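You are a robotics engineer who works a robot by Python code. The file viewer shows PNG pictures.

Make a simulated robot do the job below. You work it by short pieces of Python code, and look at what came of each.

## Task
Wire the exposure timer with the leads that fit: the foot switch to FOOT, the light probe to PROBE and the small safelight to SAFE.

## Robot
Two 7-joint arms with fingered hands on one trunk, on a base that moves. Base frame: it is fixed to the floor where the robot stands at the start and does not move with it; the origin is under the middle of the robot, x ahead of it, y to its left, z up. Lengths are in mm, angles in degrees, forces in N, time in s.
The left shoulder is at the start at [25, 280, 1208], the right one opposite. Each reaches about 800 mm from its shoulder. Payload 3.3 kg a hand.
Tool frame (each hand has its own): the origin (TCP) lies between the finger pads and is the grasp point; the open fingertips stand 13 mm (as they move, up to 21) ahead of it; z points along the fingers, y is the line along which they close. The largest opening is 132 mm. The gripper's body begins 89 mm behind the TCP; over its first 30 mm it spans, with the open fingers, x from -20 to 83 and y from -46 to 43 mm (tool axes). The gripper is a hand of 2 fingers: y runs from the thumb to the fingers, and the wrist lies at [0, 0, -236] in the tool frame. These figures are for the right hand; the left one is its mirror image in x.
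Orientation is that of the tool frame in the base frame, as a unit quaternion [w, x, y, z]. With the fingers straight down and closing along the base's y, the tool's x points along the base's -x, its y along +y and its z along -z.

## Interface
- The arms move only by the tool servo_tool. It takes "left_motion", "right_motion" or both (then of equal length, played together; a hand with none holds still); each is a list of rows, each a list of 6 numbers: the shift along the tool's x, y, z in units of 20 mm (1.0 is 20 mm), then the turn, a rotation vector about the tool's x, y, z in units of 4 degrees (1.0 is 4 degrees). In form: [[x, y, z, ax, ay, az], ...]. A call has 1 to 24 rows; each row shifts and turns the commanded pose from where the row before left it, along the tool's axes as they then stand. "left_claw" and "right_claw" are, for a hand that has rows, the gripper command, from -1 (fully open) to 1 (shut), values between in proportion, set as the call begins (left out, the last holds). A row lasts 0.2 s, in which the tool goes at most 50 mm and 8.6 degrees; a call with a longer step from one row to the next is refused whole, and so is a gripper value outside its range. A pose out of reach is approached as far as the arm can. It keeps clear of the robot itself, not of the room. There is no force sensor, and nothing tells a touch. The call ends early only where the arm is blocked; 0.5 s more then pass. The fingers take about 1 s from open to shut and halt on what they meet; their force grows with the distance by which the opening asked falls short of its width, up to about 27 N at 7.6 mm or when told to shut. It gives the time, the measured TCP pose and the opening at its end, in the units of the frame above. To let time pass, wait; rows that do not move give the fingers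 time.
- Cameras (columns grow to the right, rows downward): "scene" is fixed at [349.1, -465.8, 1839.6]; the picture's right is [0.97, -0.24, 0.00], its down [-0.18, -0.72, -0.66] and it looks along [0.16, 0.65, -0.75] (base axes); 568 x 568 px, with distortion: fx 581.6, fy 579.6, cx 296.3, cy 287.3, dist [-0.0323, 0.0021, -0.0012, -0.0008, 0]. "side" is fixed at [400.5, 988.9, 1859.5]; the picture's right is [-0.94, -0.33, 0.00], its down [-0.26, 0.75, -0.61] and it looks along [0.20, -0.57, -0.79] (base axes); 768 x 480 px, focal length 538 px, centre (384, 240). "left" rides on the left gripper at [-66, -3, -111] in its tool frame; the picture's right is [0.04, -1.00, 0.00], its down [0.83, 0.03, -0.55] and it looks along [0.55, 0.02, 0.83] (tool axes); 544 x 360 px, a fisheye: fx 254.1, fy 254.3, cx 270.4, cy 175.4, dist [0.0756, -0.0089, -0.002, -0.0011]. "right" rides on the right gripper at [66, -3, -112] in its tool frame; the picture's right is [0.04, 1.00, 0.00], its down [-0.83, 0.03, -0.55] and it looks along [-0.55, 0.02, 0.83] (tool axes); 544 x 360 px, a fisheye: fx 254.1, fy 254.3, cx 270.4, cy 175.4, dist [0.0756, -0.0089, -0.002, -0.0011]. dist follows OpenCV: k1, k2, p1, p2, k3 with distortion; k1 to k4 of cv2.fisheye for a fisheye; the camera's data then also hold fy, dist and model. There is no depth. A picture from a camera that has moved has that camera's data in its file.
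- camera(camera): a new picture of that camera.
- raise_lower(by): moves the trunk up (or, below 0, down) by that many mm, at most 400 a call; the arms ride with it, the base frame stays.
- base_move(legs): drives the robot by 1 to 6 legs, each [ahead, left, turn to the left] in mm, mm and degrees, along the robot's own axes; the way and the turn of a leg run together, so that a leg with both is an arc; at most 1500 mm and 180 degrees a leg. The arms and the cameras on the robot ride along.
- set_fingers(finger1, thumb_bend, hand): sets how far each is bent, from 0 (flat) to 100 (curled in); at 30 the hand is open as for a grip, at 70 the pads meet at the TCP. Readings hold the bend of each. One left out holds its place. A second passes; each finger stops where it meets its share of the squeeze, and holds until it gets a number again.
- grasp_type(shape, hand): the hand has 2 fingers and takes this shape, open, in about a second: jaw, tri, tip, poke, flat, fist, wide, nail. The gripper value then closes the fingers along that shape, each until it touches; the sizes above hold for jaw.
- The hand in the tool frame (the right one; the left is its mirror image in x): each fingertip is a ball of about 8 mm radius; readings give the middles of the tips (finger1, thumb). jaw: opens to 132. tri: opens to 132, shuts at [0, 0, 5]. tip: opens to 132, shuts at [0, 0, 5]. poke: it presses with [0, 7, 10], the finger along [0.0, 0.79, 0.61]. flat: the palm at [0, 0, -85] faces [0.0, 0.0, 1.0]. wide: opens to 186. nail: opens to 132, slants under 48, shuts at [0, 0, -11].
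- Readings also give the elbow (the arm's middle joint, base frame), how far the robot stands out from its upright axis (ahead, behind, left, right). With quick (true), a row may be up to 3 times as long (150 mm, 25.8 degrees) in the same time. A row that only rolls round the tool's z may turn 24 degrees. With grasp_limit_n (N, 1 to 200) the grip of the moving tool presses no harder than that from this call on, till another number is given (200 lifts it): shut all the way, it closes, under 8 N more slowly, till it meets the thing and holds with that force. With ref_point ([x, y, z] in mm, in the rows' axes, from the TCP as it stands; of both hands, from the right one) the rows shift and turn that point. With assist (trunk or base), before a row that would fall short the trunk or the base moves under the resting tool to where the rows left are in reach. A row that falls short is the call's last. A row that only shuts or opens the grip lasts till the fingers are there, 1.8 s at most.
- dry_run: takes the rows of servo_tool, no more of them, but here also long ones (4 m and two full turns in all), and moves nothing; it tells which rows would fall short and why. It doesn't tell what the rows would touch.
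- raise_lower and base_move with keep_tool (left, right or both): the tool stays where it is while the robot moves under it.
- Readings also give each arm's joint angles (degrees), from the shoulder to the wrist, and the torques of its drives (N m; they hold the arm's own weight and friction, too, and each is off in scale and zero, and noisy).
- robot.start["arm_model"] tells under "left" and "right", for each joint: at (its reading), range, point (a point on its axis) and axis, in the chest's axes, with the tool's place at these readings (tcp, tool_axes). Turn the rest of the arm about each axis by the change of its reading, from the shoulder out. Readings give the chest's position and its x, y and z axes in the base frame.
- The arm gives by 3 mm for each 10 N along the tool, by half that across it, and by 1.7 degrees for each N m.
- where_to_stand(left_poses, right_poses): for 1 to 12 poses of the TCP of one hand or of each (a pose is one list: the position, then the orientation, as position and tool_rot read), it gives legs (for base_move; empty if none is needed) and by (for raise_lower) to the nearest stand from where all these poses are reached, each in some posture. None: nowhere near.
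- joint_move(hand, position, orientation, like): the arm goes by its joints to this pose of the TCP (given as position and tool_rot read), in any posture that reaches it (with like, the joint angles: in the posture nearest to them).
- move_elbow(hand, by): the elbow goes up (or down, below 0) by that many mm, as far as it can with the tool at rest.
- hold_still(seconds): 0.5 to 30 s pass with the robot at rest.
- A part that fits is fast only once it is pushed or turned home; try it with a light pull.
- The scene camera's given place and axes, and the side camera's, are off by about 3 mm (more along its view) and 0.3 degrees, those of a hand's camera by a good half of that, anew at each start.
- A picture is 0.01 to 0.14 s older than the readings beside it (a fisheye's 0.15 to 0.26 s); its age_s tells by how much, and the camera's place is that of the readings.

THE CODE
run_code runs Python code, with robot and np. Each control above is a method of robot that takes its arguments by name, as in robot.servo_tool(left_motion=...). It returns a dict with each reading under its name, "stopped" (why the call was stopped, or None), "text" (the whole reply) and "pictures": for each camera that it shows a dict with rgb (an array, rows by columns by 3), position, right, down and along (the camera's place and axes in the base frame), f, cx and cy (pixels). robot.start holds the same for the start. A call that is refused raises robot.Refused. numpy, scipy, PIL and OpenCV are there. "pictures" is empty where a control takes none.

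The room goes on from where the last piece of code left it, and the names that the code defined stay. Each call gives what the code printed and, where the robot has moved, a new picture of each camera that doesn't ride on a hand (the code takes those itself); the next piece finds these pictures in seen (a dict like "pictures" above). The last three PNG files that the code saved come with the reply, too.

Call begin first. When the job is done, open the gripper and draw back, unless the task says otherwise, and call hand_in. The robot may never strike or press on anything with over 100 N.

Request:
begin()

```text
The code runs in /workdir/runs/start0.
time: 0.0
left_position: [333.6, 369.5, 1162.8]
left_tool_rot: [-0.001, 0.0, 1.0, -0.001]
left_width: 131.7
left_shape: jaw
left_bend: [30.0, 30.0]
left_fingertips: [[0.1, 73.6, 5.4], [-0.3, -75.0, 4.9]]
left_joint angles: [-14.9, 146.5, 33.6, 102.1, -79.7, 52.7, -137.0]
left_joint torques: [7.02, 4.89, 3.58, -3.45, -0.03, 0.14, 0.0]
left_elbow: [117.2, 426.1, 1444.7]
right_position: [283.3, -26.2, 1204.6]
right_tool_rot: [0.0, 0.001, 1.0, -0.001]
right_width: 132.0
right_shape: jaw
right_bend: [30.0, 30.0]
right_fingertips: [[0.1, 73.6, 5.3], [-0.8, -73.5, 5.3]]
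right_joint angles: [153.5, -7.8, -101.9, 79.2, -83.8, 64.2, 83.8]
right_joint torques: [7.86, 6.15, 2.38, -3.4, -0.07, 0.02, 0.03]
right_elbow: [163.0, -210.6, 1456.7]
trunk travel left (down, up): [-489.0, 272.0]
robot x, y, heading: [-2.1, 0.1, -0.1]
stands out: [424.0, 280.0, 505.0, 337.0]
chest position: [8.5, 0.5, 1207.6]
chest axes: [[0.9997, 0.0, -0.0249], [0.0, 1.0, -0.0016], [0.0249, 0.0016, 0.9997]]
at 0 s; pictures: scene, side
```

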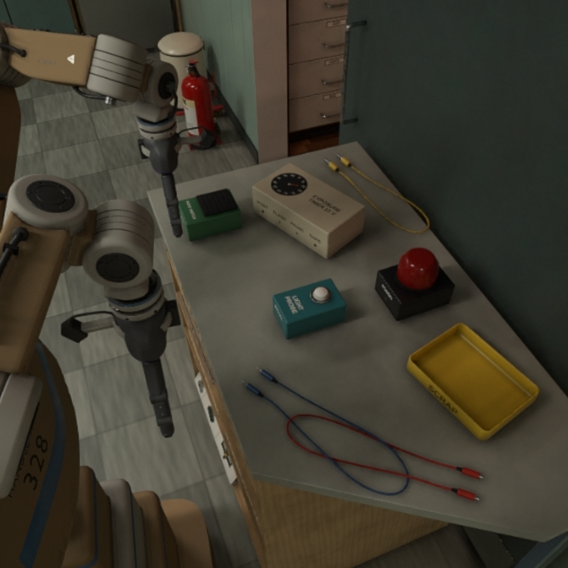

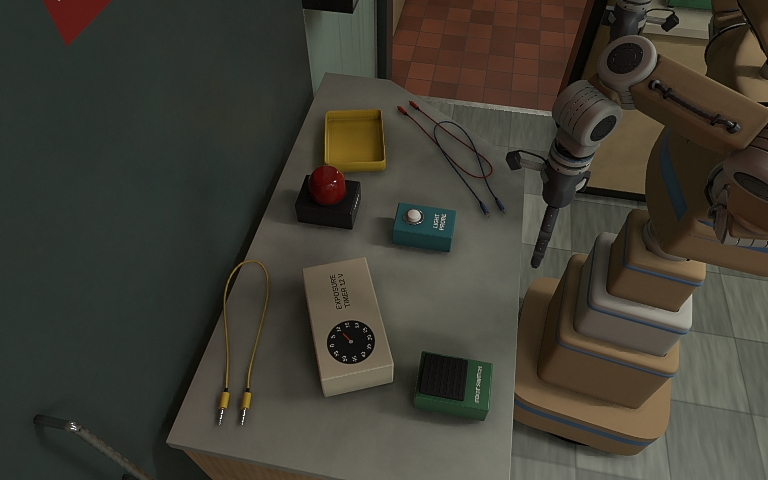

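```python
import cv2, json
from PIL import Image
print(robot.start.keys())
for k,v in robot.start['pictures'].items():
    print(k,{a:b for a,b in v.items() if a!='rgb'})
print(robot.start['arm_model'])
def save(img,name,s=1,box=None):
    if box: img=img[box[1]:box[3],box[0]:box[2]]
    if s!=1: img=cv2.resize(img,None,fx=s,fy=s,interpolation=cv2.INTER_CUBIC)
    Image.fromarray(img).save(name)
P=robot.start['pictures']
save(P['scene']['rgb'],'a.png',3,(140,130,568,540))
save(P['side']['rgb'],'b.png',3,(150,60,540,480))
r=robot.camera(camera='left');print(r['text']); l=r['pictures']['left']
r=robot.camera(camera='right');rr=r['pictures']['right']
print({a:b for a,b in rr.items() if a!='rgb'})
save(np.vstack([l['rgb'],rr['rgb']]),'c.png',2)
```

```text
dict_keys(['stopped', 'text', 'time', 'left_position', 'left_tool_rot', 'left_width', 'left_shape', 'left_bend', 'left_fingertips', 'left_joint angles', 'left_joint torques', 'left_elbow', 'right_position', 'right_tool_rot', 'right_width', 'right_shape', 'right_bend', 'right_fingertips', 'right_joint angles', 'right_joint torques', 'right_elbow', 'trunk travel left (down, up)', 'robot x, y, heading', 'stands out', 'chest position', 'chest axes', 'pictures', 'arm_model'])
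scene {'position': array([ 349.1, -465.8, 1839.6]), 'right': array([ 0.9705, -0.241 ,  0.    ]), 'down': array([-0.18  , -0.7249, -0.6649]), 'along': array([ 0.1602,  0.6453, -0.7469]), 'f': 581.6, 'cx': 296.3, 'cy': 287.3, 'fy': 579.6, 'dist': array([-0.0323,  0.0021, -0.0012, -0.0008,  0.    ]), 'model': 'radial', 'age_s': 0.134}
right {'position': array([ 217.8,  -27.7, 1317.8]), 'right': array([-0.0393,  0.9993, -0.001 ]), 'down': array([0.8321, 0.0333, 0.5536]), 'along': array([ 0.5532,  0.0209, -0.8327]), 'f': 254.1, 'cx': 270.4, 'cy': 175.4, 'fy': 254.3, 'dist': array([ 0.0756, -0.0089, -0.002 , -0.0011]), 'model': 'fisheye', 'age_s': 0.232}
left {'position': array([ 398.2,  368.4, 1272. ]), 'right': array([-0.0413, -0.9992,  0.0032]), 'down': array([-0.8324,  0.0362,  0.5531]), 'along': array([-0.5528,  0.0201, -0.8331]), 'f': 254.1, 'cx': 270.4, 'cy': 175.4, 'fy': 254.3, 'dist': array([ 0.0756, -0.0089, -0.002 , -0.0011]), 'model': 'fisheye', 'age_s': 0.204}
side {'position': array([ 400.5,  988.9, 1859.5]), 'right': array([-0.9448, -0.3276,  0.    ]), 'down': array([-0.2604,  0.7509, -0.6069]), 'along': array([ 0.1988, -0.5734, -0.7948]), 'f': 537.7, 'cx': 384.0, 'cy': 240.0, 'age_s': 0.119}
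{'left': {'at': [-14.88, 146.5, 33.61, 102.11, -79.66, 52.66, -136.96], 'range': [[-66.0, 170.0], [-23.0, 147.0], [-147.0, 147.0], [2.0, 144.0], [-84.0, 84.0], [-115.0, 115.0], [-172.0, 172.0]], 'point': [[16.7, 212.2, 1.2], [16.7, 278.3, 1.3], [35.2, 326.4, 71.9], [103.4, 425.5, 238.8], [276.7, 325.8, 244.2], [316.2, 367.0, 202.4], [317.7, 367.1, 147.4]], 'axis': [[0.0, -1.0, -0.0016], [0.9672, 0.0004, -0.2541], [-0.2119, -0.5506, -0.8075], [0.4185, 0.6955, -0.5841], [-0.3925, -0.4414, -0.8069], [-0.7306, 0.6825, -0.018], [-0.0268, -0.0023, 0.9996]], 'slides': [False, False, False, False, False, False, False], 'tcp': [322.5, 367.5, -33.9], 'tool_axes': [[-0.9996, 0.0, -0.0268], [-0.0001, 1.0, 0.0023], [0.0268, 0.0023, -0.9996]]}, 'right': {'at': [153.46, -7.84, -101.93, 79.22, -83.78, 64.16, 83.76], 'range': [[-66.0, 170.0], [-23.0, 147.0], [-147.0, 147.0], [2.0, 144.0], [-84.0, 84.0], [-115.0, 115.0], [-172.0, 172.0]], 'point': [[16.7, -216.1, 0.5], [16.7, -282.2, 0.4], [55.1, -270.4, 78.0], [148.4, -215.4, 253.0], [200.8, -23.2, 270.9], [264.9, -30.0, 241.7], [266.4, -30.0, 186.7]], 'axis': [[0.0, -1.0, -0.0016], [0.8959, 0.0008, -0.4443], [0.4401, 0.135, 0.8877], [-0.8891, 0.2041, 0.4098], [0.4088, -0.0487, 0.9113], [0.1085, 0.9941, 0.0045], [0.027, 0.0016, -0.9996]], 'slides': [False, False, False, False, False, False, False], 'tcp': [271.3, -29.7, 5.5], 'tool_axes': [[-0.9996, -0.0001, -0.027], [-0.0002, 1.0, 0.0016], [0.027, 0.0016, -0.9996]]}}
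taken
{'position': array([ 217.8,  -27.7, 1317.8]), 'right': array([-0.0393,  0.9993, -0.001 ]), 'down': array([0.8321, 0.0333, 0.5536]), 'along': array([ 0.5532,  0.0209, -0.8327]), 'f': 254.1, 'cx': 270.4, 'cy': 175.4, 'fy': 254.3, 'dist': array([ 0.0756, -0.0089, -0.002 , -0.0011]), 'model': 'fisheye', 'age_s': 0.232}
at 0 s; pictures: a.png, b.png, c.png
```

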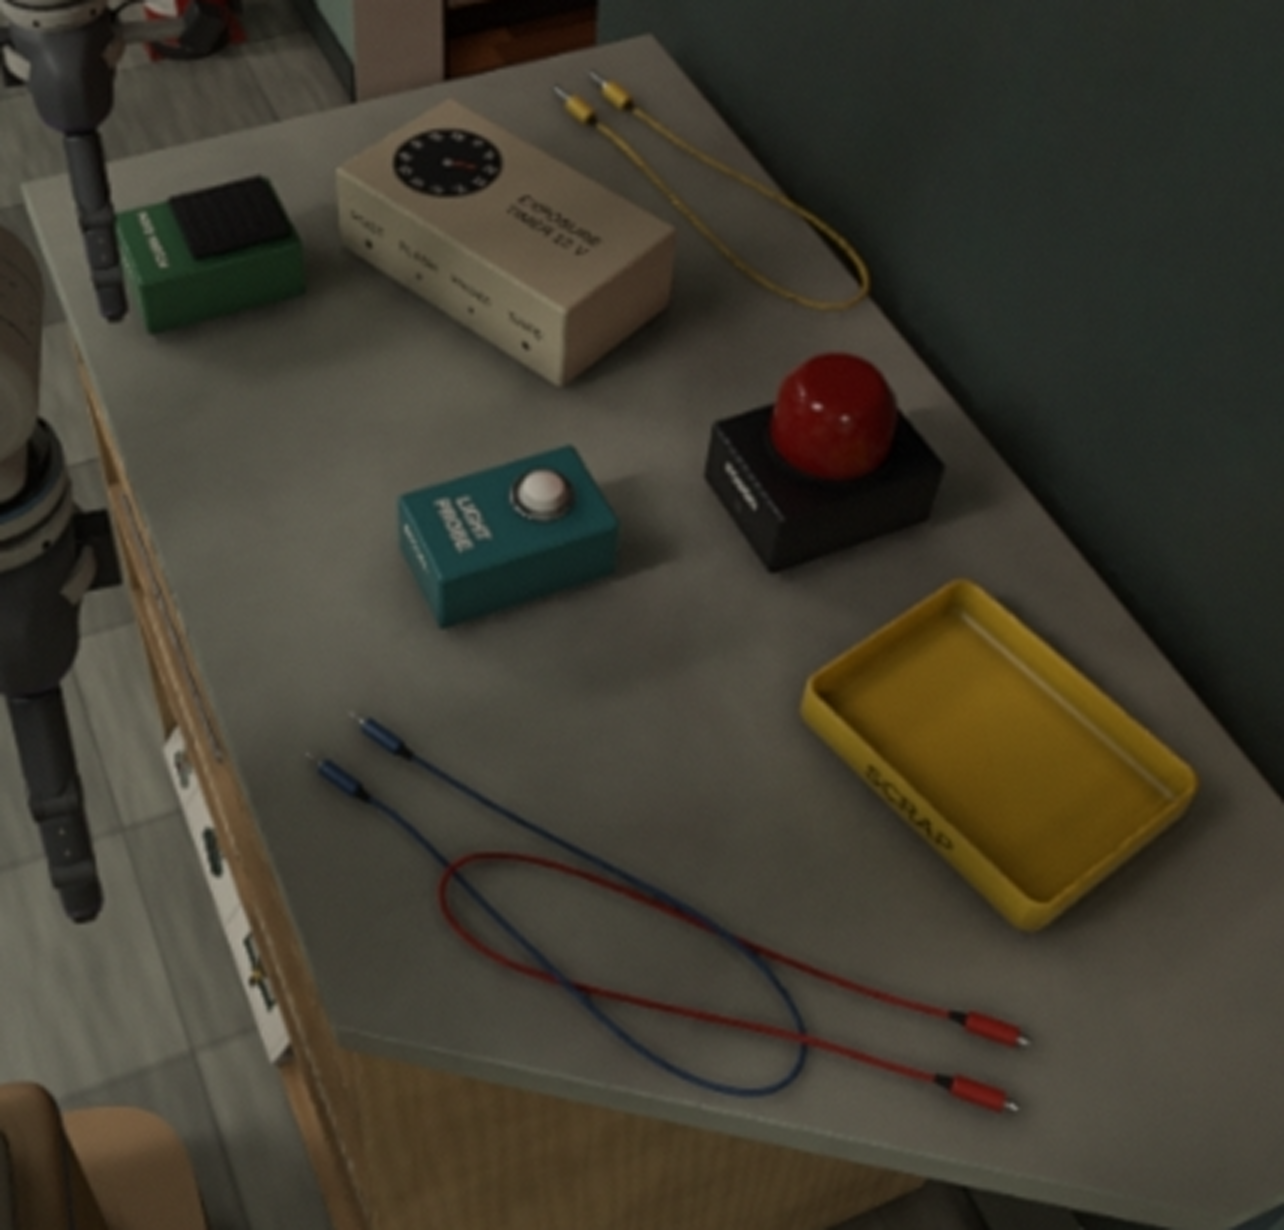

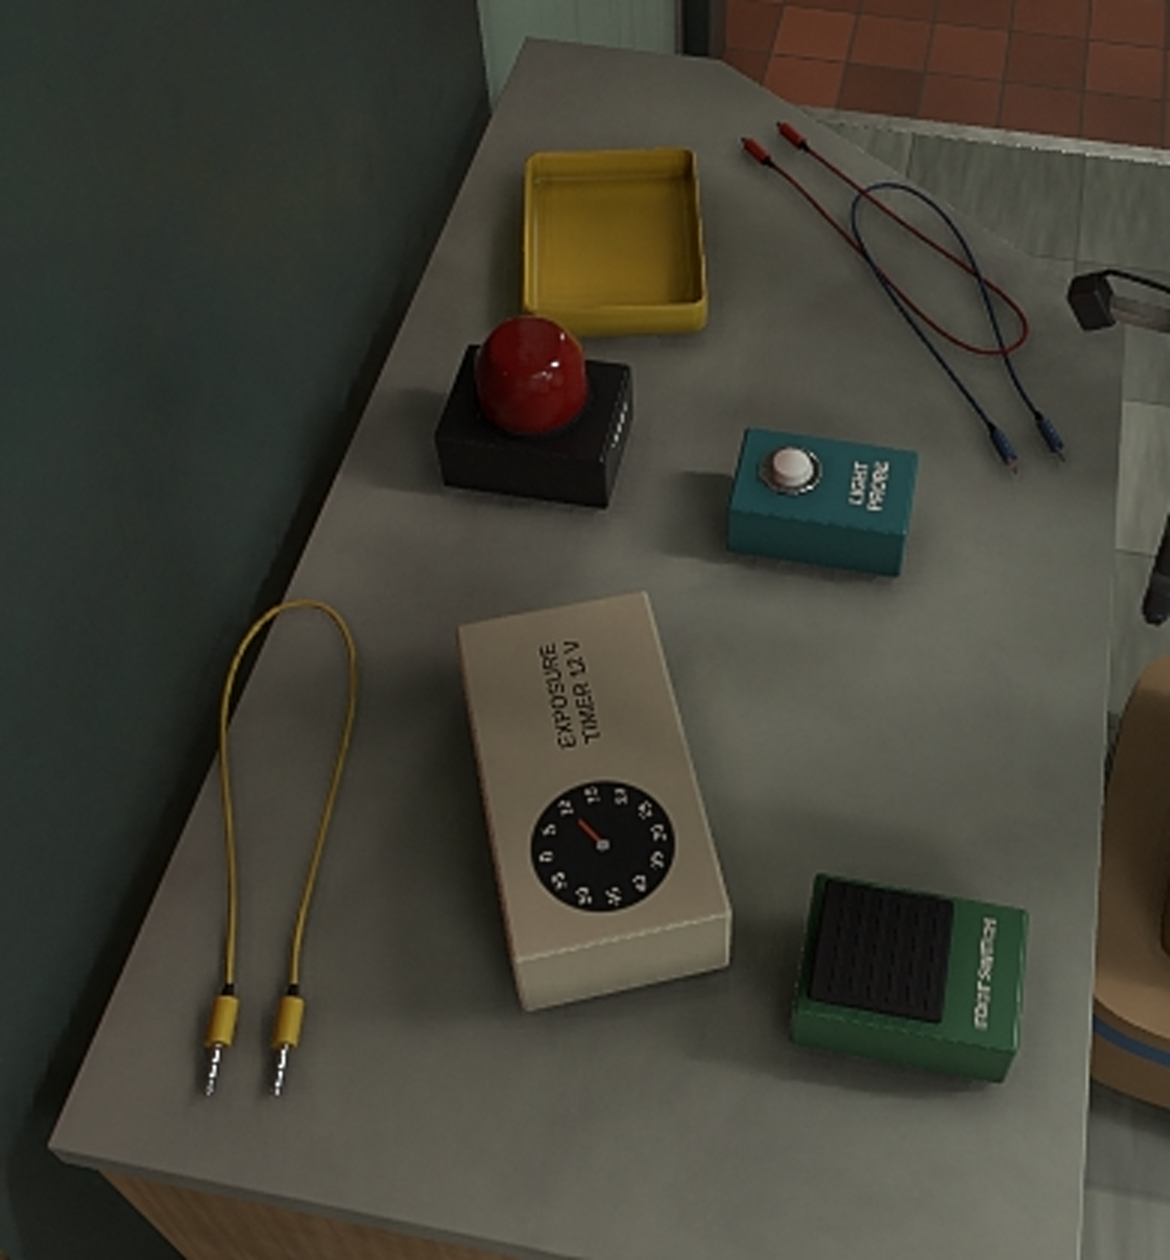

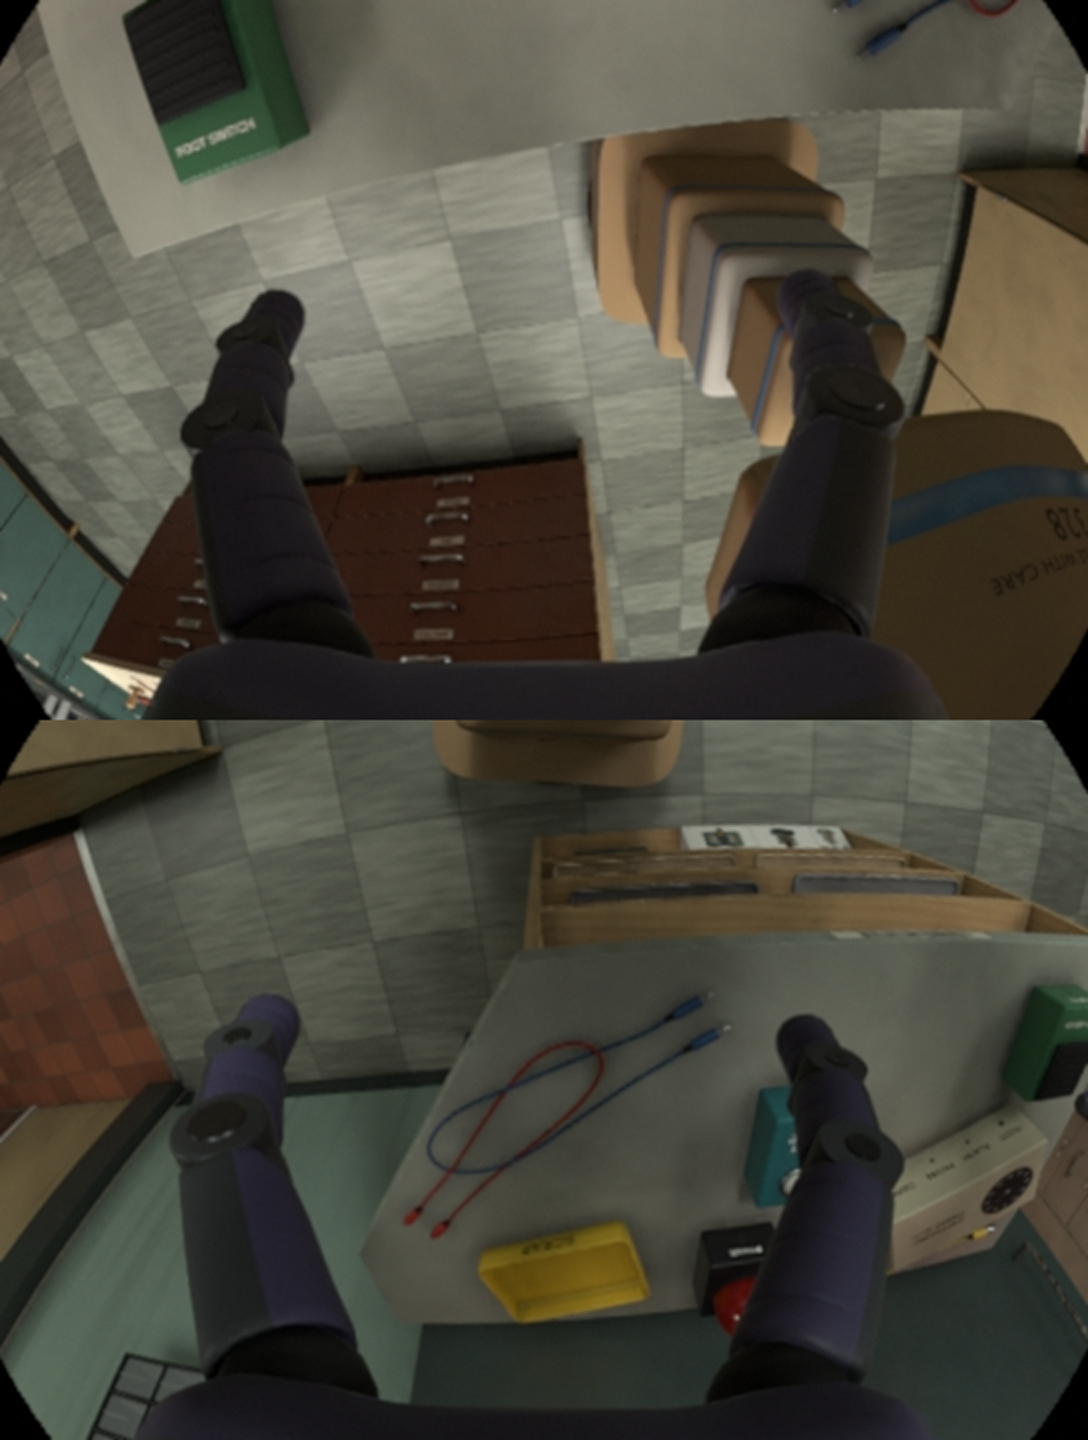

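```python
from scipy.spatial.transform import Rotation as Rot
np.set_printoptions(precision=2,suppress=True,linewidth=160)
def Kof(c): return np.array([[c['f'],0,c['cx']],[0,c.get('fy',c['f']),c['cy']],[0,0,1.]])
def Rc(c):
    M=np.array([c['right'],c['down'],c['along']],float).T
    u,s,vt=np.linalg.svd(M); return u@vt
def rays(c,uv):
    uv=np.array(uv,float).reshape(-1,1,2)
    m=c.get('model')
    if m=='fisheye': n=cv2.fisheye.undistortPoints(uv,Kof(c),np.array(c['dist'],float))
    elif m=='radial': n=cv2.undistortPoints(uv,Kof(c),np.array(c['dist'],float))
    else: n=cv2.undistortPoints(uv,Kof(c),None)
    n=n.reshape(-1,2); d=np.c_[n,np.ones(len(n))]@Rc(c).T
    return d/np.linalg.norm(d,axis=1)[:,None]
def ray(c,uv): return rays(c,uv)[0]
def proj(c,p):
    p=np.array(p,float).reshape(-1,3); q=(p-c['position'])@Rc(c)
    m=c.get('model')
    if m=='fisheye':
        r=np.hypot(q[:,0],q[:,1]); th=np.arctan2(r,q[:,2]); k=c['dist']
        td=th*(1+k[0]*th**2+k[1]*th**4+k[2]*th**6+k[3]*th**8)
        s=td/np.maximum(r,1e-9)
        return np.c_[q[:,0]*s*c['f']+c['cx'],q[:,1]*s*c['fy']+c['cy']]
    d=np.array(c['dist'],float) if m=='radial' else None
    return cv2.projectPoints(q,np.zeros(3),np.zeros(3),Kof(c),d)[0].reshape(-1,2)
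def onz(c,uv,z):
    d=ray(c,uv); return c['position']+d*(z-c['position'][2])/d[2]
def onplane(c,uv,p0,n):
    d=ray(c,uv); return c['position']+d*np.dot(np.array(p0)-c['position'],n)/np.dot(d,n)
def tri(obs):
    A=np.zeros((3,3));b=np.zeros(3);L=[]
    for c,uv in obs:
        d=ray(c,uv);M=np.eye(3)-np.outer(d,d);A+=M;b+=M@c['position'];L.append((M,c['position']))
    p=np.linalg.solve(A,b)
    return p,np.array([np.linalg.norm(M@(p-o)) for M,o in L])
S0=P['scene'];D0=P['side']
a=lambda x,y:((x+.5)/3-.5+140,(y+.5)/3-.5+130)
b=lambda x,y:((x+.5)/3-.5+150,(y+.5)/3-.5+60)
pts={'tab far-left corner':(a(652,35),b(48,1146)),'timer top FR':(a(568,309),b(646,592)),'timer top BR':(a(674,228),b(459,628)),'timer top FL':(a(338,170),b(730,912)),'timer top BL':(a(449,101),b(518,962)),
'dial':(a(447,162),b(603,846)),'y1':(a(580,109),b(288,1021)),'y2':(a(616,95),b(222,1021)),'b1':(a(340,776),b(1050,436)),'b2':(a(382,735),b(1002,446)),'r1':(a(992,1029),b(755,152)),'r2':(a(979,1094),b(792,135)),
'probe top FR':(a(440,584),b(918,453)),'probe top FL':(a(400,496),b(904,534)),'probe top BL':(a(573,447),b(729,513)),'probe top BR':(a(618,523),b(746,429)),
'safe top FR':(a(781,519),b(631,366)),'safe top FL':(a(714,423),b(604,460)),'foot top FR':(a(143,281),b(1028,910))}
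for k,(u,v) in pts.items(): print(k,*tri([(S0,u),(D0,v)]))
```

```text
tab far-left corner [851.97 840.13 899.04] [3.57 3.57]
timer top FR [640.26 410.22 983.72] [1.17 1.17]
timer top BR [744.38 477.95 983.49] [2.8 2.8]
timer top FL [512.91 607.83 982.21] [3.15 3.15]
timer top BL [617.96 676.01 980.93] [2.94 2.94]
dial [597.18 594.07 984.95] [3.38 3.38]
y1 [750.16 731.1  910.93] [4.43 4.43]
y2 [787.53 744.08 910.5 ] [4.74 4.74]
b1 [413.24 114.69 906.14] [3.07 3.07]
b2 [445.62 137.74 906.66] [3.86 3.86]
r1 [ 737.04 -135.91  904.72] [3.59 3.59]
r2 [ 712.8  -169.22  905.75] [2.81 2.81]
probe top FR [500.33 209.21 956.4 ] [3.41 3.41]
probe top FL [490.92 286.89 958.4 ] [3.09 3.09]
probe top BL [615.79 305.99 953.81] [1.88 1.88]
probe top BR [626.32 230.02 957.83] [3.73 3.73]
safe top FR [728.64 202.87 963.5 ] [2.62 2.62]
safe top FL [714.52 296.44 963.03] [2.37 2.37]
foot top FR [348.99 538.98 961.2 ] [2.33 2.33]
at 0 s; pictures: none, as the robot has not moved
```

```python
def ortho(c,z,x0=250,x1=1000,y0=-350,y1=900,s=1.0,grid=100):
    xs=np.arange(x1,x0,-1/s); ys=np.arange(y1,y0,-1/s)
    X,Y=np.meshgrid(xs,ys,indexing='ij')
    uv=proj(c,np.c_[X.ravel(),Y.ravel(),np.full(X.size,z)]).astype(np.float32)
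    im=cv2.remap(c['rgb'],uv[:,0].reshape(X.shape),uv[:,1].reshape(X.shape),cv2.INTER_CUBIC)
    im=np.clip(255*(im/255.)**0.7,0,255).astype(np.uint8)
    if grid:
        for x in np.arange(np.ceil(x0/grid)*grid,x1,grid):
            r=int(round((x1-x)*s)); im[r:r+1,::4]=(255,255,0); cv2.putText(im,'%d'%x,(2,r-2),0,0.4,(255,255,0),1)
        for y in np.arange(np.ceil(y0/grid)*grid,y1,grid):
            r=int(round((y1-y)*s)); im[::4,r:r+1]=(255,255,0); cv2.putText(im,'%d'%y,(r+2,12),0,0.4,(255,255,0),1)
    return im
save(ortho(S0,902),'a.png');save(ortho(D0,902),'b.png')
```

```text
at 0 s; pictures: a.png, b.png
```

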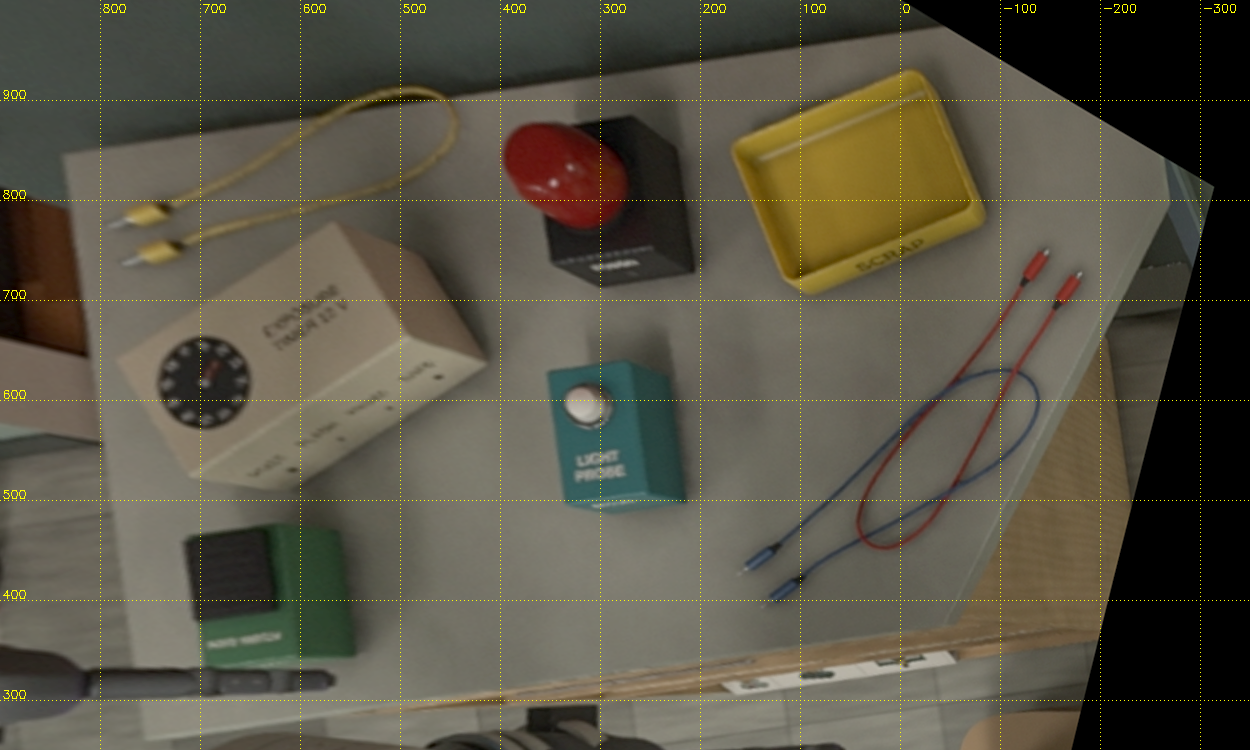

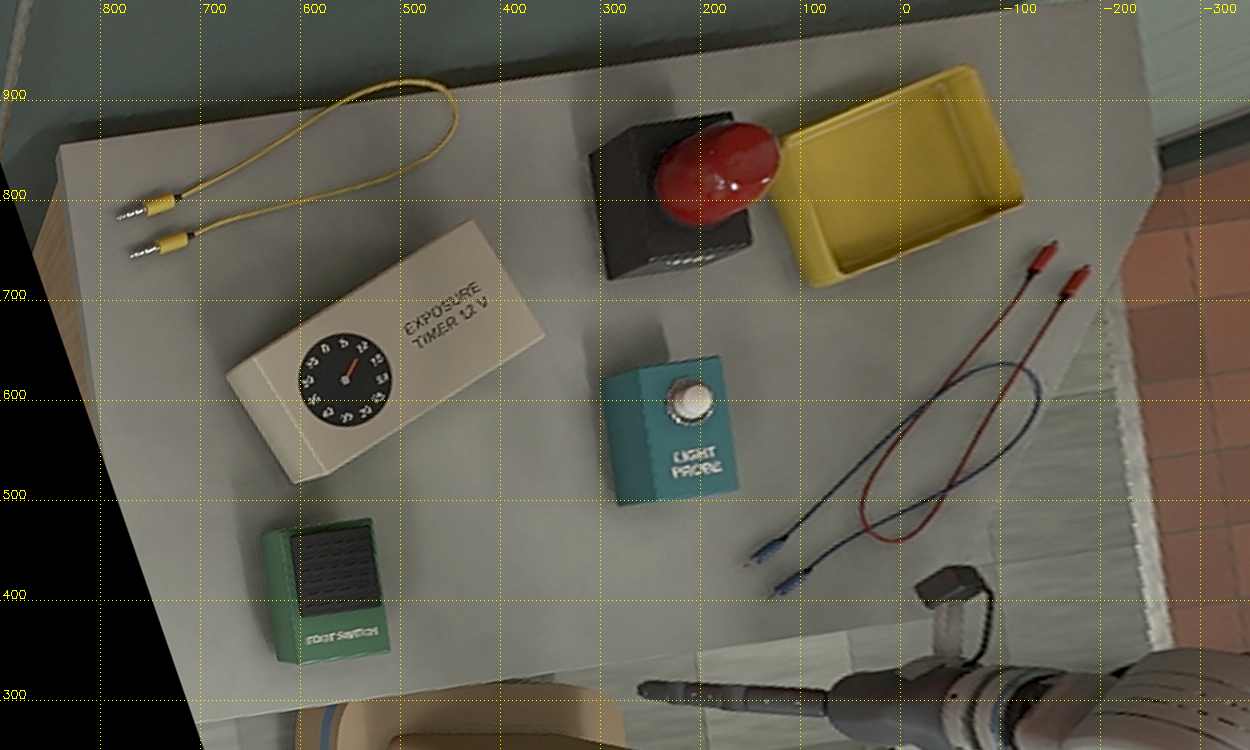

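```python
AM=robot.start['arm_model']
def q2R(q): return Rot.from_quat([q[1],q[2],q[3],q[0]]).as_matrix()
def R2q(R):
    q=Rot.from_matrix(R).as_quat(); return [float(q[3]),float(q[0]),float(q[1]),float(q[2])]
def fk(hand,q,full=False):
    m=AM[hand]; R=np.eye(3);t=np.zeros(3);pts=[];axs=[]
    for i in range(7):
        a=np.array(m['axis'][i]);a=a/np.linalg.norm(a);p=np.array(m['point'][i])
        pts.append(R@p+t);axs.append(R@a)
        Ri=Rot.from_rotvec(a*np.radians(q[i]-m['at'][i])).as_matrix()
        t=R@(p-Ri@p)+t;R=R@Ri
    tcp=R@np.array(m['tcp'])+t; Rt=R@np.array(m['tool_axes']).T
    return (tcp,Rt,np.array(pts),np.array(axs)) if full else (tcp,Rt)
for h in ['left','right']:
    tcp,Rt,pts,axs=fk(h,[0,0,0,2,0,0,0],True);print(h,tcp,Rt,pts,axs,sep='\n')
def toolR(hand,yaw,tilt=0,roll=0):
    # camera side is at the back; 'yaw' is the heading of the forward direction; tilt>0: fingers point forward-down
    f=np.array([np.cos(np.radians(yaw)),np.sin(np.radians(yaw)),0]);up=np.array([0,0,1.]);lf=np.cross(up,f)
    t=np.radians(tilt); z=-up*np.cos(t)+f*np.sin(t); fw=f*np.cos(t)+up*np.sin(t)
    x=-fw if hand=='right' else fw
    y=np.cross(z,x); R=np.c_[x,y,z]
    if roll: R=Rot.from_rotvec(f*np.radians(roll)).as_matrix()@R
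    return R
def pose(p,R): return [float(v) for v in p]+R2q(R)
for name,h,p,R in [('yellow R','right',[750,731,910],toolR('right',104,0)),('yellow L','left',[750,731,910],toolR('left',104,0)),('yellow R45','right',[750,731,910],toolR('right',104,45)),
  ('safe R30','right',[700,245,925],toolR('right',8,30)),('safe R60','right',[700,245,925],toolR('right',8,60)),('red','right',[737,-136,905],toolR('right',-36,30)),('red0','right',[737,-136,905],toolR('right',-36,0))]:
    r=robot.where_to_stand(**{h+'_poses':[pose(p,R)]});print(name,r['text'])
```

```text
left
[  36.58  279.71 -795.63]
[[ 0.    1.    0.04]
 [ 1.   -0.    0.  ]
 [ 0.    0.04 -1.  ]]
[[  16.7   212.2     1.2 ]
 [  16.7   278.3     1.3 ]
 [  16.92  278.48  -86.11]
 [  45.82  278.83 -289.8 ]
 [  24.95  279.13 -488.72]
 [  27.66  279.23 -559.41]
 [  29.74  279.36 -614.39]]
[[ 0.   -1.   -0.  ]
 [ 1.   -0.    0.  ]
 [-0.   -0.    1.  ]
 [-0.   -1.   -0.  ]
 [ 1.   -0.    0.04]
 [-0.   -1.   -0.  ]
 [-0.04 -0.    1.  ]]
right
[  36.73 -280.81 -796.51]
[[ 0.    1.    0.04]
 [ 1.   -0.    0.  ]
 [ 0.    0.04 -1.  ]]
[[  16.7  -216.1     0.5 ]
 [  16.7  -282.2     0.39]
 [  17.02 -282.06  -86.99]
 [  45.94 -281.71 -290.75]
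 [  25.06 -281.35 -489.68]
 [  27.81 -281.29 -560.39]
 [  29.87 -281.11 -615.37]]
[[ 0.   -1.   -0.  ]
 [-1.    0.   -0.  ]
 [ 0.    0.   -1.  ]
 [-0.   -1.   -0.  ]
 [-1.    0.   -0.04]
 [-0.   -1.   -0.  ]
 [ 0.04  0.   -1.  ]]
yellow R legs: [[300.0, 1125.0, 0.0]]
by: 0.0
yellow L legs: [[0.0, 525.0, 0.0], [0.0, 0.0, -60.0]]
by: 0.0
yellow R45 legs: [[450.0, 1125.0, 0.0]]
by: 0.0
safe R30 legs: [[0.0, 75.0, 0.0], [0.0, 0.0, 60.0]]
by: 0.0
safe R60 legs: [[0.0, 150.0, 0.0], [0.0, 0.0, 30.0]]
by: -100.0
red legs: [[75.0, 0.0, 0.0], [0.0, 0.0, 30.0]]
by: 0.0
red0 legs: [[75.0, 0.0, 0.0], [0.0, 0.0, 60.0]]
by: 0.0
at 0 s; pictures: scene, side
```

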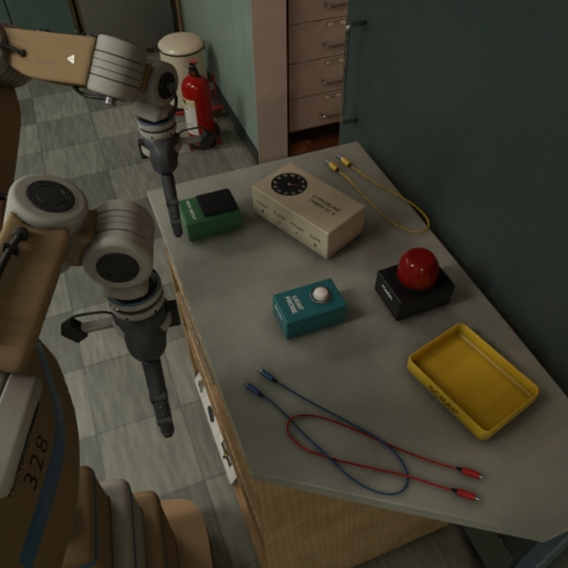

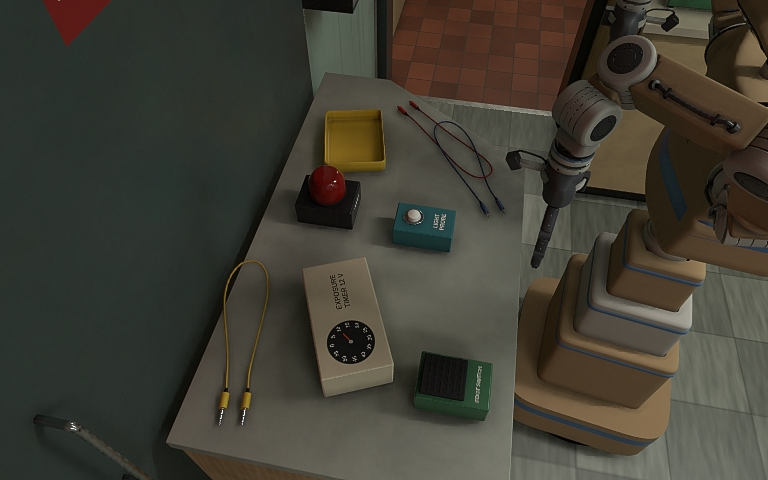

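```python
def ortho2(c,z,x0,x1,y0,y1,s,grid):
    xs=np.arange(x1,x0,-1/s); ys=np.arange(y1,y0,-1/s)
    X,Y=np.meshgrid(xs,ys,indexing='ij')
    Pp=np.c_[X.ravel(),Y.ravel(),np.full(X.size,z)]
    uv=proj(c,Pp).astype(np.float32)
    d=Pp-c['position']; cs=d@c['along']/np.linalg.norm(d,axis=1)
    uv[cs<(0.3 if c.get('model')=='fisheye' else 0.6)]=-10
    im=cv2.remap(c['rgb'],uv[:,0].reshape(X.shape),uv[:,1].reshape(X.shape),cv2.INTER_CUBIC)
    im=np.clip(255*(im/255.)**0.7,0,255).astype(np.uint8)
    if grid:
        for x in np.arange(np.ceil(x0/grid)*grid,x1,grid):
            r=int(round((x1-x)*s)); im[r:r+1,::4]=(255,255,0); cv2.putText(im,'%d'%x,(2,r-2),0,0.4,(255,255,0),1)
        for y in np.arange(np.ceil(y0/grid)*grid,y1,grid):
            r=int(round((y1-y)*s)); im[::4,r:r+1]=(255,255,0); cv2.putText(im,'%d'%y,(r+2,12),0,0.4,(255,255,0),1)
    return im
ims=[ortho2(c,0,-1400,1400,-1200,2600,0.2,400) for c in (S0,D0,l,rr)]
save(np.vstack([np.hstack(ims[:2]),np.hstack(ims[2:])]),'a.png')
```

```text
at 0 s; pictures: a.png
```

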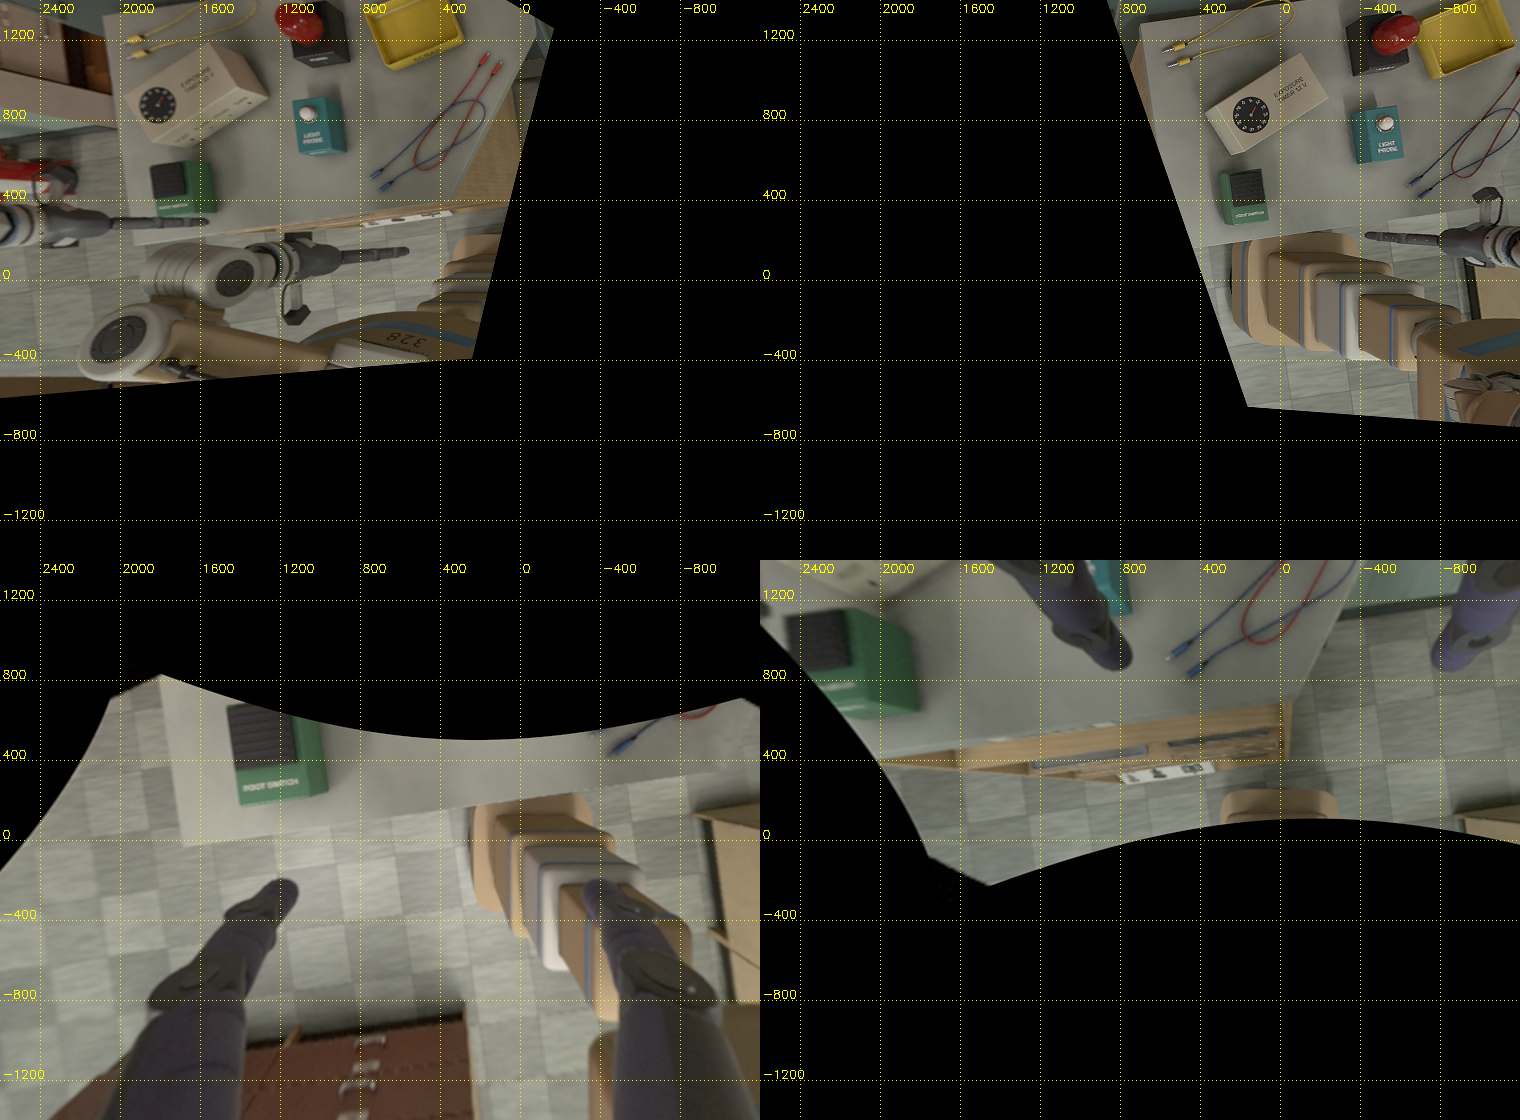

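```python
ST={'r':robot.start}
def upd(r):
    if 'left_position' in r: ST['r']=r
    return r
def cur(hand):
    r=ST['r']; return np.array(r[hand+'_position'],float),q2R(r[hand+'_tool_rot'])
def status():
    r=ST['r']
    for h in ['left','right']:
        p,R=cur(h); print(h,p,'z',R[:,2],'x',R[:,0],'w',r[h+'_width'],'q',r[h+'_joint angles'],'elb',r[h+'_elbow'])
    print('base',r['robot x, y, heading'],'chest',r['chest position'],'trunk',r['trunk travel left (down, up)'],'t',r['time'],'stopped',r['stopped'])
def mkrows(p0,R0,way,step=30,astep=6,n=None):
    rows=[];p=np.array(p0,float);R=R0
    for p1,R1 in way:
        p1=np.array(p1,float); R1=R if R1 is None else R1
        rv=Rot.from_matrix(R.T@R1).as_rotvec()
        k=n or max(1,int(np.ceil(max(np.linalg.norm(p1-p)/step,np.degrees(np.linalg.norm(rv))/astep))))
        dR=Rot.from_rotvec(rv/k).as_matrix(); dp=(p1-p)/k
        for i in range(k):
            rows.append([float(v) for v in np.r_[R.T@dp/20,np.degrees(rv/k)/4]]); R=R@dR
        p=p1
    return rows
def play(hand,rows,claw=None,**kw):
    r=None
    for i in range(0,len(rows),24):
        a={hand+'_motion':rows[i:i+24]}
        if claw is not None: a[hand+'_claw']=claw
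        r=upd(robot.servo_tool(**a,**kw))
        if r['stopped']: print('STOPPED',r['stopped']);break
    return r
def go(hand,p,R=None,step=30,astep=6,claw=None,via=[],**kw):
    p0,R0=cur(hand); r=play(hand,mkrows(p0,R0,via+[(p,R)],step,astep),claw,**kw)
    p1,R1=cur(hand); e=np.degrees(Rot.from_matrix(R1@(R if R is not None else R0).T).as_rotvec())
    print(hand,'at',p1,'err',p1-np.array(p),'rot err',e,'w',r[hand+'_width']); return r
def dry(hand,way,step=60,astep=12):
    p0,R0=cur(hand); rows=mkrows(p0,R0,way,step,astep)
    while len(rows)>24:
        step*=1.3;astep*=1.3;rows=mkrows(p0,R0,way,step,astep)
    r=robot.dry_run(**{hand+'_motion':rows}); print(len(rows),'rows:',r['text']); return r
def cam(name):
    return robot.camera(camera=name)['pictures'][name]
def gam(im,g=0.7): return np.clip(255*(im/255.)**g,0,255).astype(np.uint8)
r=upd(robot.base_move(legs=[[0,0,8],[40,330,0]]));print(r['text'])
```

```text
time: 3.5
left_position: [272.2, 749.6, 1162.9]
left_tool_rot: [-0.001, -0.068, 0.998, 0.0]
left_width: 131.7
left_shape: jaw
left_bend: [30.0, 30.0]
left_fingertips: [[0.1, 73.6, 5.4], [-0.3, -75.0, 4.9]]
left_joint angles: [-14.9, 146.6, 33.6, 102.0, -79.7, 52.8, -137.0]
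left_joint torques: [7.05, 4.65, 3.18, -3.26, -0.04, 0.03, -0.02]
left_elbow: [49.7, 777.3, 1443.7]
right_position: [277.3, 348.6, 1206.8]
right_tool_rot: [-0.001, -0.068, 0.998, -0.001]
right_width: 132.0
right_shape: jaw
right_bend: [30.0, 30.0]
right_fingertips: [[0.1, 73.6, 5.3], [-0.8, -73.5, 5.3]]
right_joint angles: [153.5, -7.8, -102.1, 79.2, -83.8, 64.3, 83.5]
right_joint torques: [7.65, 5.46, 2.2, -3.62, -0.04, 0.07, 0.0]
right_elbow: [185.5, 149.2, 1456.3]
trunk travel left (down, up): [-489.0, 272.0]
robot x, y, heading: [-8.4, 335.8, 7.9]
stands out: [424.0, 283.0, 505.0, 337.0]
chest position: [0.9, 339.1, 1208.0]
chest axes: [[0.9905, 0.1351, -0.0249], [-0.1352, 0.9908, -0.0013], [0.0245, 0.0046, 0.9997]]
at 4 s; pictures: scene, side
```

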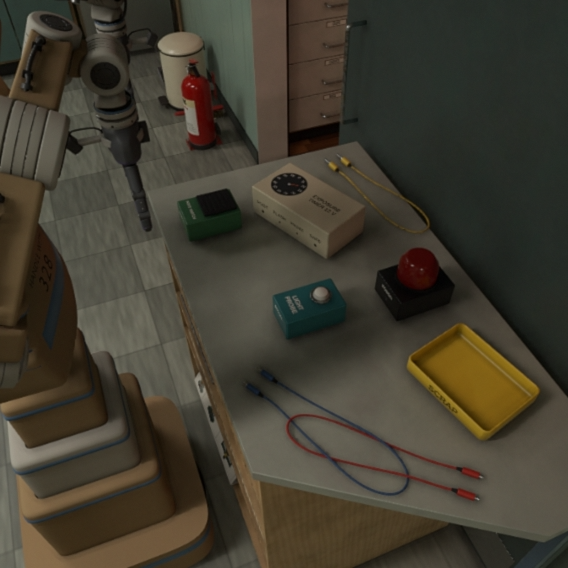

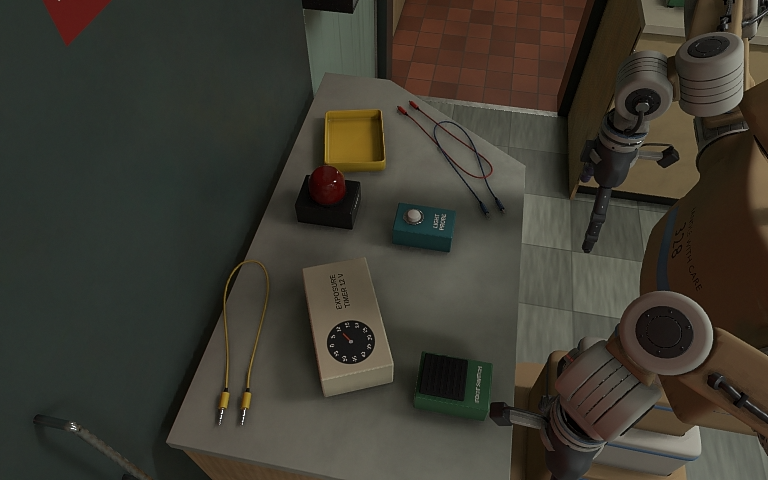

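```python
def rodr(a,th):
    K=np.array([[0,-a[2],a[1]],[a[2],0,-a[0]],[-a[1],a[0],0]]); return np.eye(3)+np.sin(th)*K+(1-np.cos(th))*K@K
_M={h:dict(ax=[np.array(a)/np.linalg.norm(a) for a in AM[h]['axis']],pt=[np.array(p) for p in AM[h]['point']],at=np.array(AM[h]['at']),rg=np.array(AM[h]['range']),tcp=np.array(AM[h]['tcp']),T=np.array(AM[h]['tool_axes']).T) for h in AM}
def fk(hand,q,full=False):
    m=_M[hand]; R=np.eye(3);t=np.zeros(3);pts=[];axs=[]
    for i in range(7):
        a=m['ax'][i];p=m['pt'][i]; pts.append(R@p+t);axs.append(R@a)
        Ri=rodr(a,np.radians(q[i]-m['at'][i])); t=R@(p-Ri@p)+t;R=R@Ri
    tcp=R@m['tcp']+t; Rt=R@m['T']
    return (tcp,Rt,np.array(pts),np.array(axs)) if full else (tcp,Rt)
def chest(base=None,dz=0):
    r=ST['r']; C=np.array(r['chest axes']).T; c=np.array(r['chest position'],float)
    if base is not None:
        b=r['robot x, y, heading']; Z=rodr([0,0,1],np.radians(base[2]-b[2]))
        c=Z@(c-[b[0],b[1],0])+[base[0],base[1],0]; C=Z@C
    return c+[0,0,dz],C
def ik(hand,p,R,q0,ch,it=60,center=0.15):
    c,C=ch; pl=C.T@(np.array(p)-c); Rl=C.T@R; rg=_M[hand]['rg']; q=np.array(q0,float); mid=rg.mean(1); hw=(rg[:,1]-rg[:,0])/2
    for k in range(it):
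        t,Rt,pts,axs=fk(hand,q,True)
        e=np.r_[(pl-t)/300,cv2.Rodrigues(Rl@Rt.T)[0].ravel()]
        J=np.vstack([np.cross(axs,t-pts).T/300,axs.T])
        free=np.ones(7)
        for _ in range(2):
            Jf=J*free; Ji=Jf.T@np.linalg.inv(Jf@Jf.T+1e-3*np.eye(6))
            u=(q-mid)/hw; g=-center*u**5*(k<it-12)*free
            dq=Ji@e+(np.eye(7)-Ji@Jf)@g
            blk=((q<=rg[:,0]+1e-6)&(dq<0))|((q>=rg[:,1]-1e-6)&(dq>0))
            if not blk.any():break
            free[blk]=0
        m=np.abs(dq).max()
        if m>0.4:dq*=0.4/m
        q=np.clip(q+np.degrees(dq),rg[:,0],rg[:,1])
    t,Rt,pts,axs=fk(hand,q,True)
    err=np.linalg.norm(pl-t)+5*np.degrees(np.linalg.norm(cv2.Rodrigues(Rl@Rt.T)[0]))
    marg=np.minimum(q-rg[:,0],rg[:,1]-q).min()
    return q,err,marg,pts@C.T+c
rng=np.random.default_rng(0)
def iks(hand,p,R,ch,n=12):
    rg=_M[hand]['rg'];out=[]
    for i in range(n):
        q,e,m,pts=ik(hand,p,R,rg.mean(1)+rng.uniform(-.8,.8,7)*(rg[:,1]-rg[:,0])/2,ch)
        if e<2 and not any(np.abs(q-o[0]).max()<25 for o in out): out.append((q,m,pts))
    return sorted(out,key=lambda o:-o[1])
import time
t0=time.time()
for name,p,yaw in [('probe',[480,245,925],8),('tPROBE',[575,470,925],33),('safe',[700,245,925],8),('foot',[325,575,925],8)]:
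  for tilt in [0,30,50]:
    for dz in [0,150]:
        o=iks('right',p,toolR('right',yaw,tilt),chest(dz=dz),8)
        print(name,tilt,dz,[(np.round(q).astype(int).tolist(),round(m),np.round(pts[3]).astype(int).tolist()) for q,m,pts in o[:2]])
print(time.time()-t0)
```

```text
probe 0 0 [([107, 5, -119, 68, -70, 25, 63], 14, [338, 98, 1275])]
probe 0 150 [([39, -10, -23, 59, 42, -100, -107], 13, [242, 150, 1151])]
probe 30 0 [([106, 17, -113, 108, -68, -23, 90], 16, [341, 40, 1269]), ([29, 3, -30, 113, 6, -109, -66], 6, [212, 80, 962])]
probe 30 150 [([67, 21, -92, 90, -60, -49, 55], 24, [319, 17, 1240]), ([49, 21, -64, 89, -64, -62, 35], 20, [279, 10, 1177])]
probe 50 0 [([104, 7, -124, 119, -76, -51, 117], 8, [343, 86, 1257])]
probe 50 150 [([38, 27, -90, 98, 34, -67, -32], 46, [233, -24, 1142]), ([56, 28, -108, 99, 12, -71, 4], 39, [284, -21, 1195])]
tPROBE 0 0 []
tPROBE 0 150 []
tPROBE 30 0 [([69, -22, -27, 29, -30, -64, -50], 1, [292, 217, 1134])]
tPROBE 30 150 []
tPROBE 50 0 [([72, -2, -79, 63, -36, -42, 6], 21, [325, 135, 1120]), ([46, -11, -40, 67, -10, -60, -59], 12, [259, 164, 1025])]
tPROBE 50 150 [([51, -15, -65, 28, -4, -25, -40], 8, [256, 191, 1189])]
safe 0 0 []
safe 0 150 []
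safe 30 0 [([73, -6, -14, 23, -13, -64, -64], 17, [331, 135, 1143])]
safe 30 150 []
safe 50 0 [([79, 16, -86, 57, -37, -37, 20], 39, [342, 46, 1149]), ([67, 15, -61, 58, -32, -48, -5], 38, [328, 44, 1102])]
safe 50 150 []
foot 0 0 []
foot 0 150 []
foot 30 0 []
foot 30 150 []
foot 50 0 []
foot 50 150 []
5.000375747680664
at 4 s; pictures: none, as the robot has not moved
```

```python
r=upd(robot.raise_lower(by=100)); status()
p=[430,235,1060];R=toolR('right',8,35)
o=iks('right',p,R,chest(),16)
for q,m,pts in o: print(np.round(q),round(m),pts[3])
dry('right',[(p,R)])
```

```text
left [ 272.5  750.4 1263. ] z [-0. -0. -1.] x [-0.99 -0.14  0.  ] w 131.7 q [-16.9, 146.5, 34.4, 101.1, -80.5, 52.3, -137.6] elb [53.0, 777.3, 1542.8]
right [ 277.9  350.4 1304.7] z [-0. -0. -1.] x [-0.99 -0.14  0.  ] w 132.0 q [152.5, -8.3, -102.9, 78.4, -83.8, 64.5, 82.7] elb [178.0, 148.3, 1556.7]
base [-8.3, 335.8, 7.9] chest [-3.0, 340.0, 1307.4] trunk [-589.0, 172.0] t 5.3 stopped None
[ 117.   13. -119.  127.  -70.  -25.  112.] 14 [ 320.26   57.88 1424.14]
6 rows: every row is in reach
right fingertips at the last pose, as now bent (base frame): [[420.0, 307.0, 1057.0], [441.0, 160.0, 1057.0]]
at 5 s; pictures: scene, side
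```

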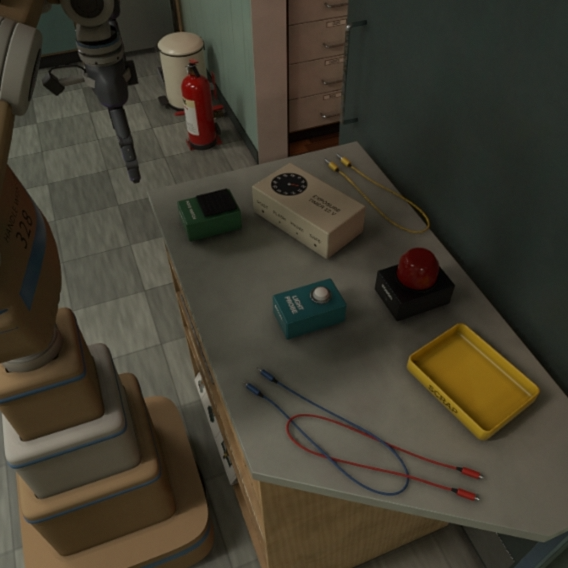

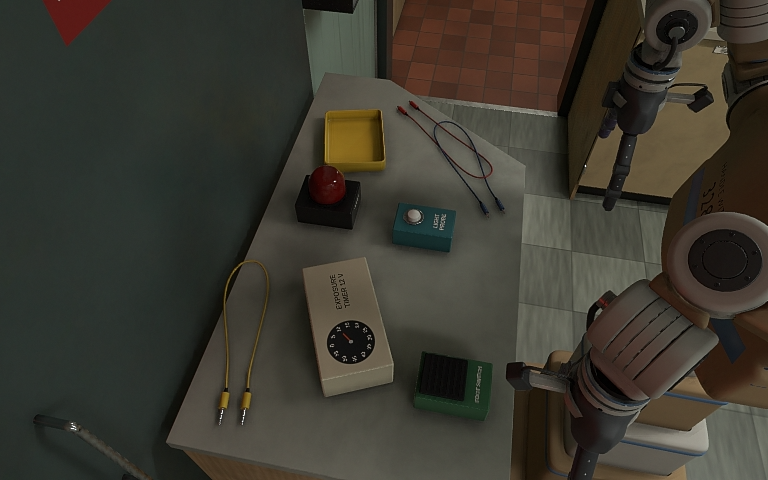

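```python
V={}
go('right',[430,235,1060],toolR('right',8,35)); status()
V['a1']=cam('right')
go('right',[465,240,960],toolR('right',8,35)); status()
V['a2']=cam('right')
save(gam(np.vstack([V['a1']['rgb'],V['a2']['rgb']])),'a.png',2)
```

```text
right at [ 425.8  233.7 1058.9] err [-4.2 -1.3 -1.1] rot err [ 0.06 -0.01 -0.16] w 132.0
left [ 272.1  751.6 1263.2] z [-0. -0. -1.] x [-0.99 -0.14  0.  ] w 131.7 q [-16.7, 146.4, 34.2, 101.0, -80.6, 52.4, -137.9] elb [52.2, 780.4, 1541.6]
right [ 425.8  233.7 1058.9] z [ 0.57  0.08 -0.82] x [-0.81 -0.11 -0.57] w 132.0 q [121.6, 9.8, -124.2, 129.7, -64.1, -24.6, 115.3] elb [312.4, 68.5, 1445.2]
base [-8.3, 335.7, 7.9] chest [-1.5, 338.0, 1308.1] trunk [-589.0, 172.0] t 8.7 stopped None
right at [467.1 238.  962.3] err [ 2.1 -2.   2.3] rot err [-0.06  0.01 -0.2 ] w 132.0
left [ 271.7  751.6 1263.3] z [-0. -0. -1.] x [-0.99 -0.13  0.  ] w 131.7 q [-16.9, 145.8, 34.5, 101.9, -80.2, 51.8, -137.1] elb [50.8, 776.5, 1538.9]
right [467.1 238.  962.3] z [ 0.57  0.08 -0.82] x [-0.81 -0.11 -0.57] w 132.0 q [100.0, 12.5, -126.4, 110.9, -57.8, -37.7, 95.5] elb [343.0, 59.0, 1342.8]
base [-8.3, 335.7, 7.9] chest [-1.7, 338.7, 1311.4] trunk [-589.0, 172.0] t 10.1 stopped None
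at 10 s; pictures: scene, side, a.png
```

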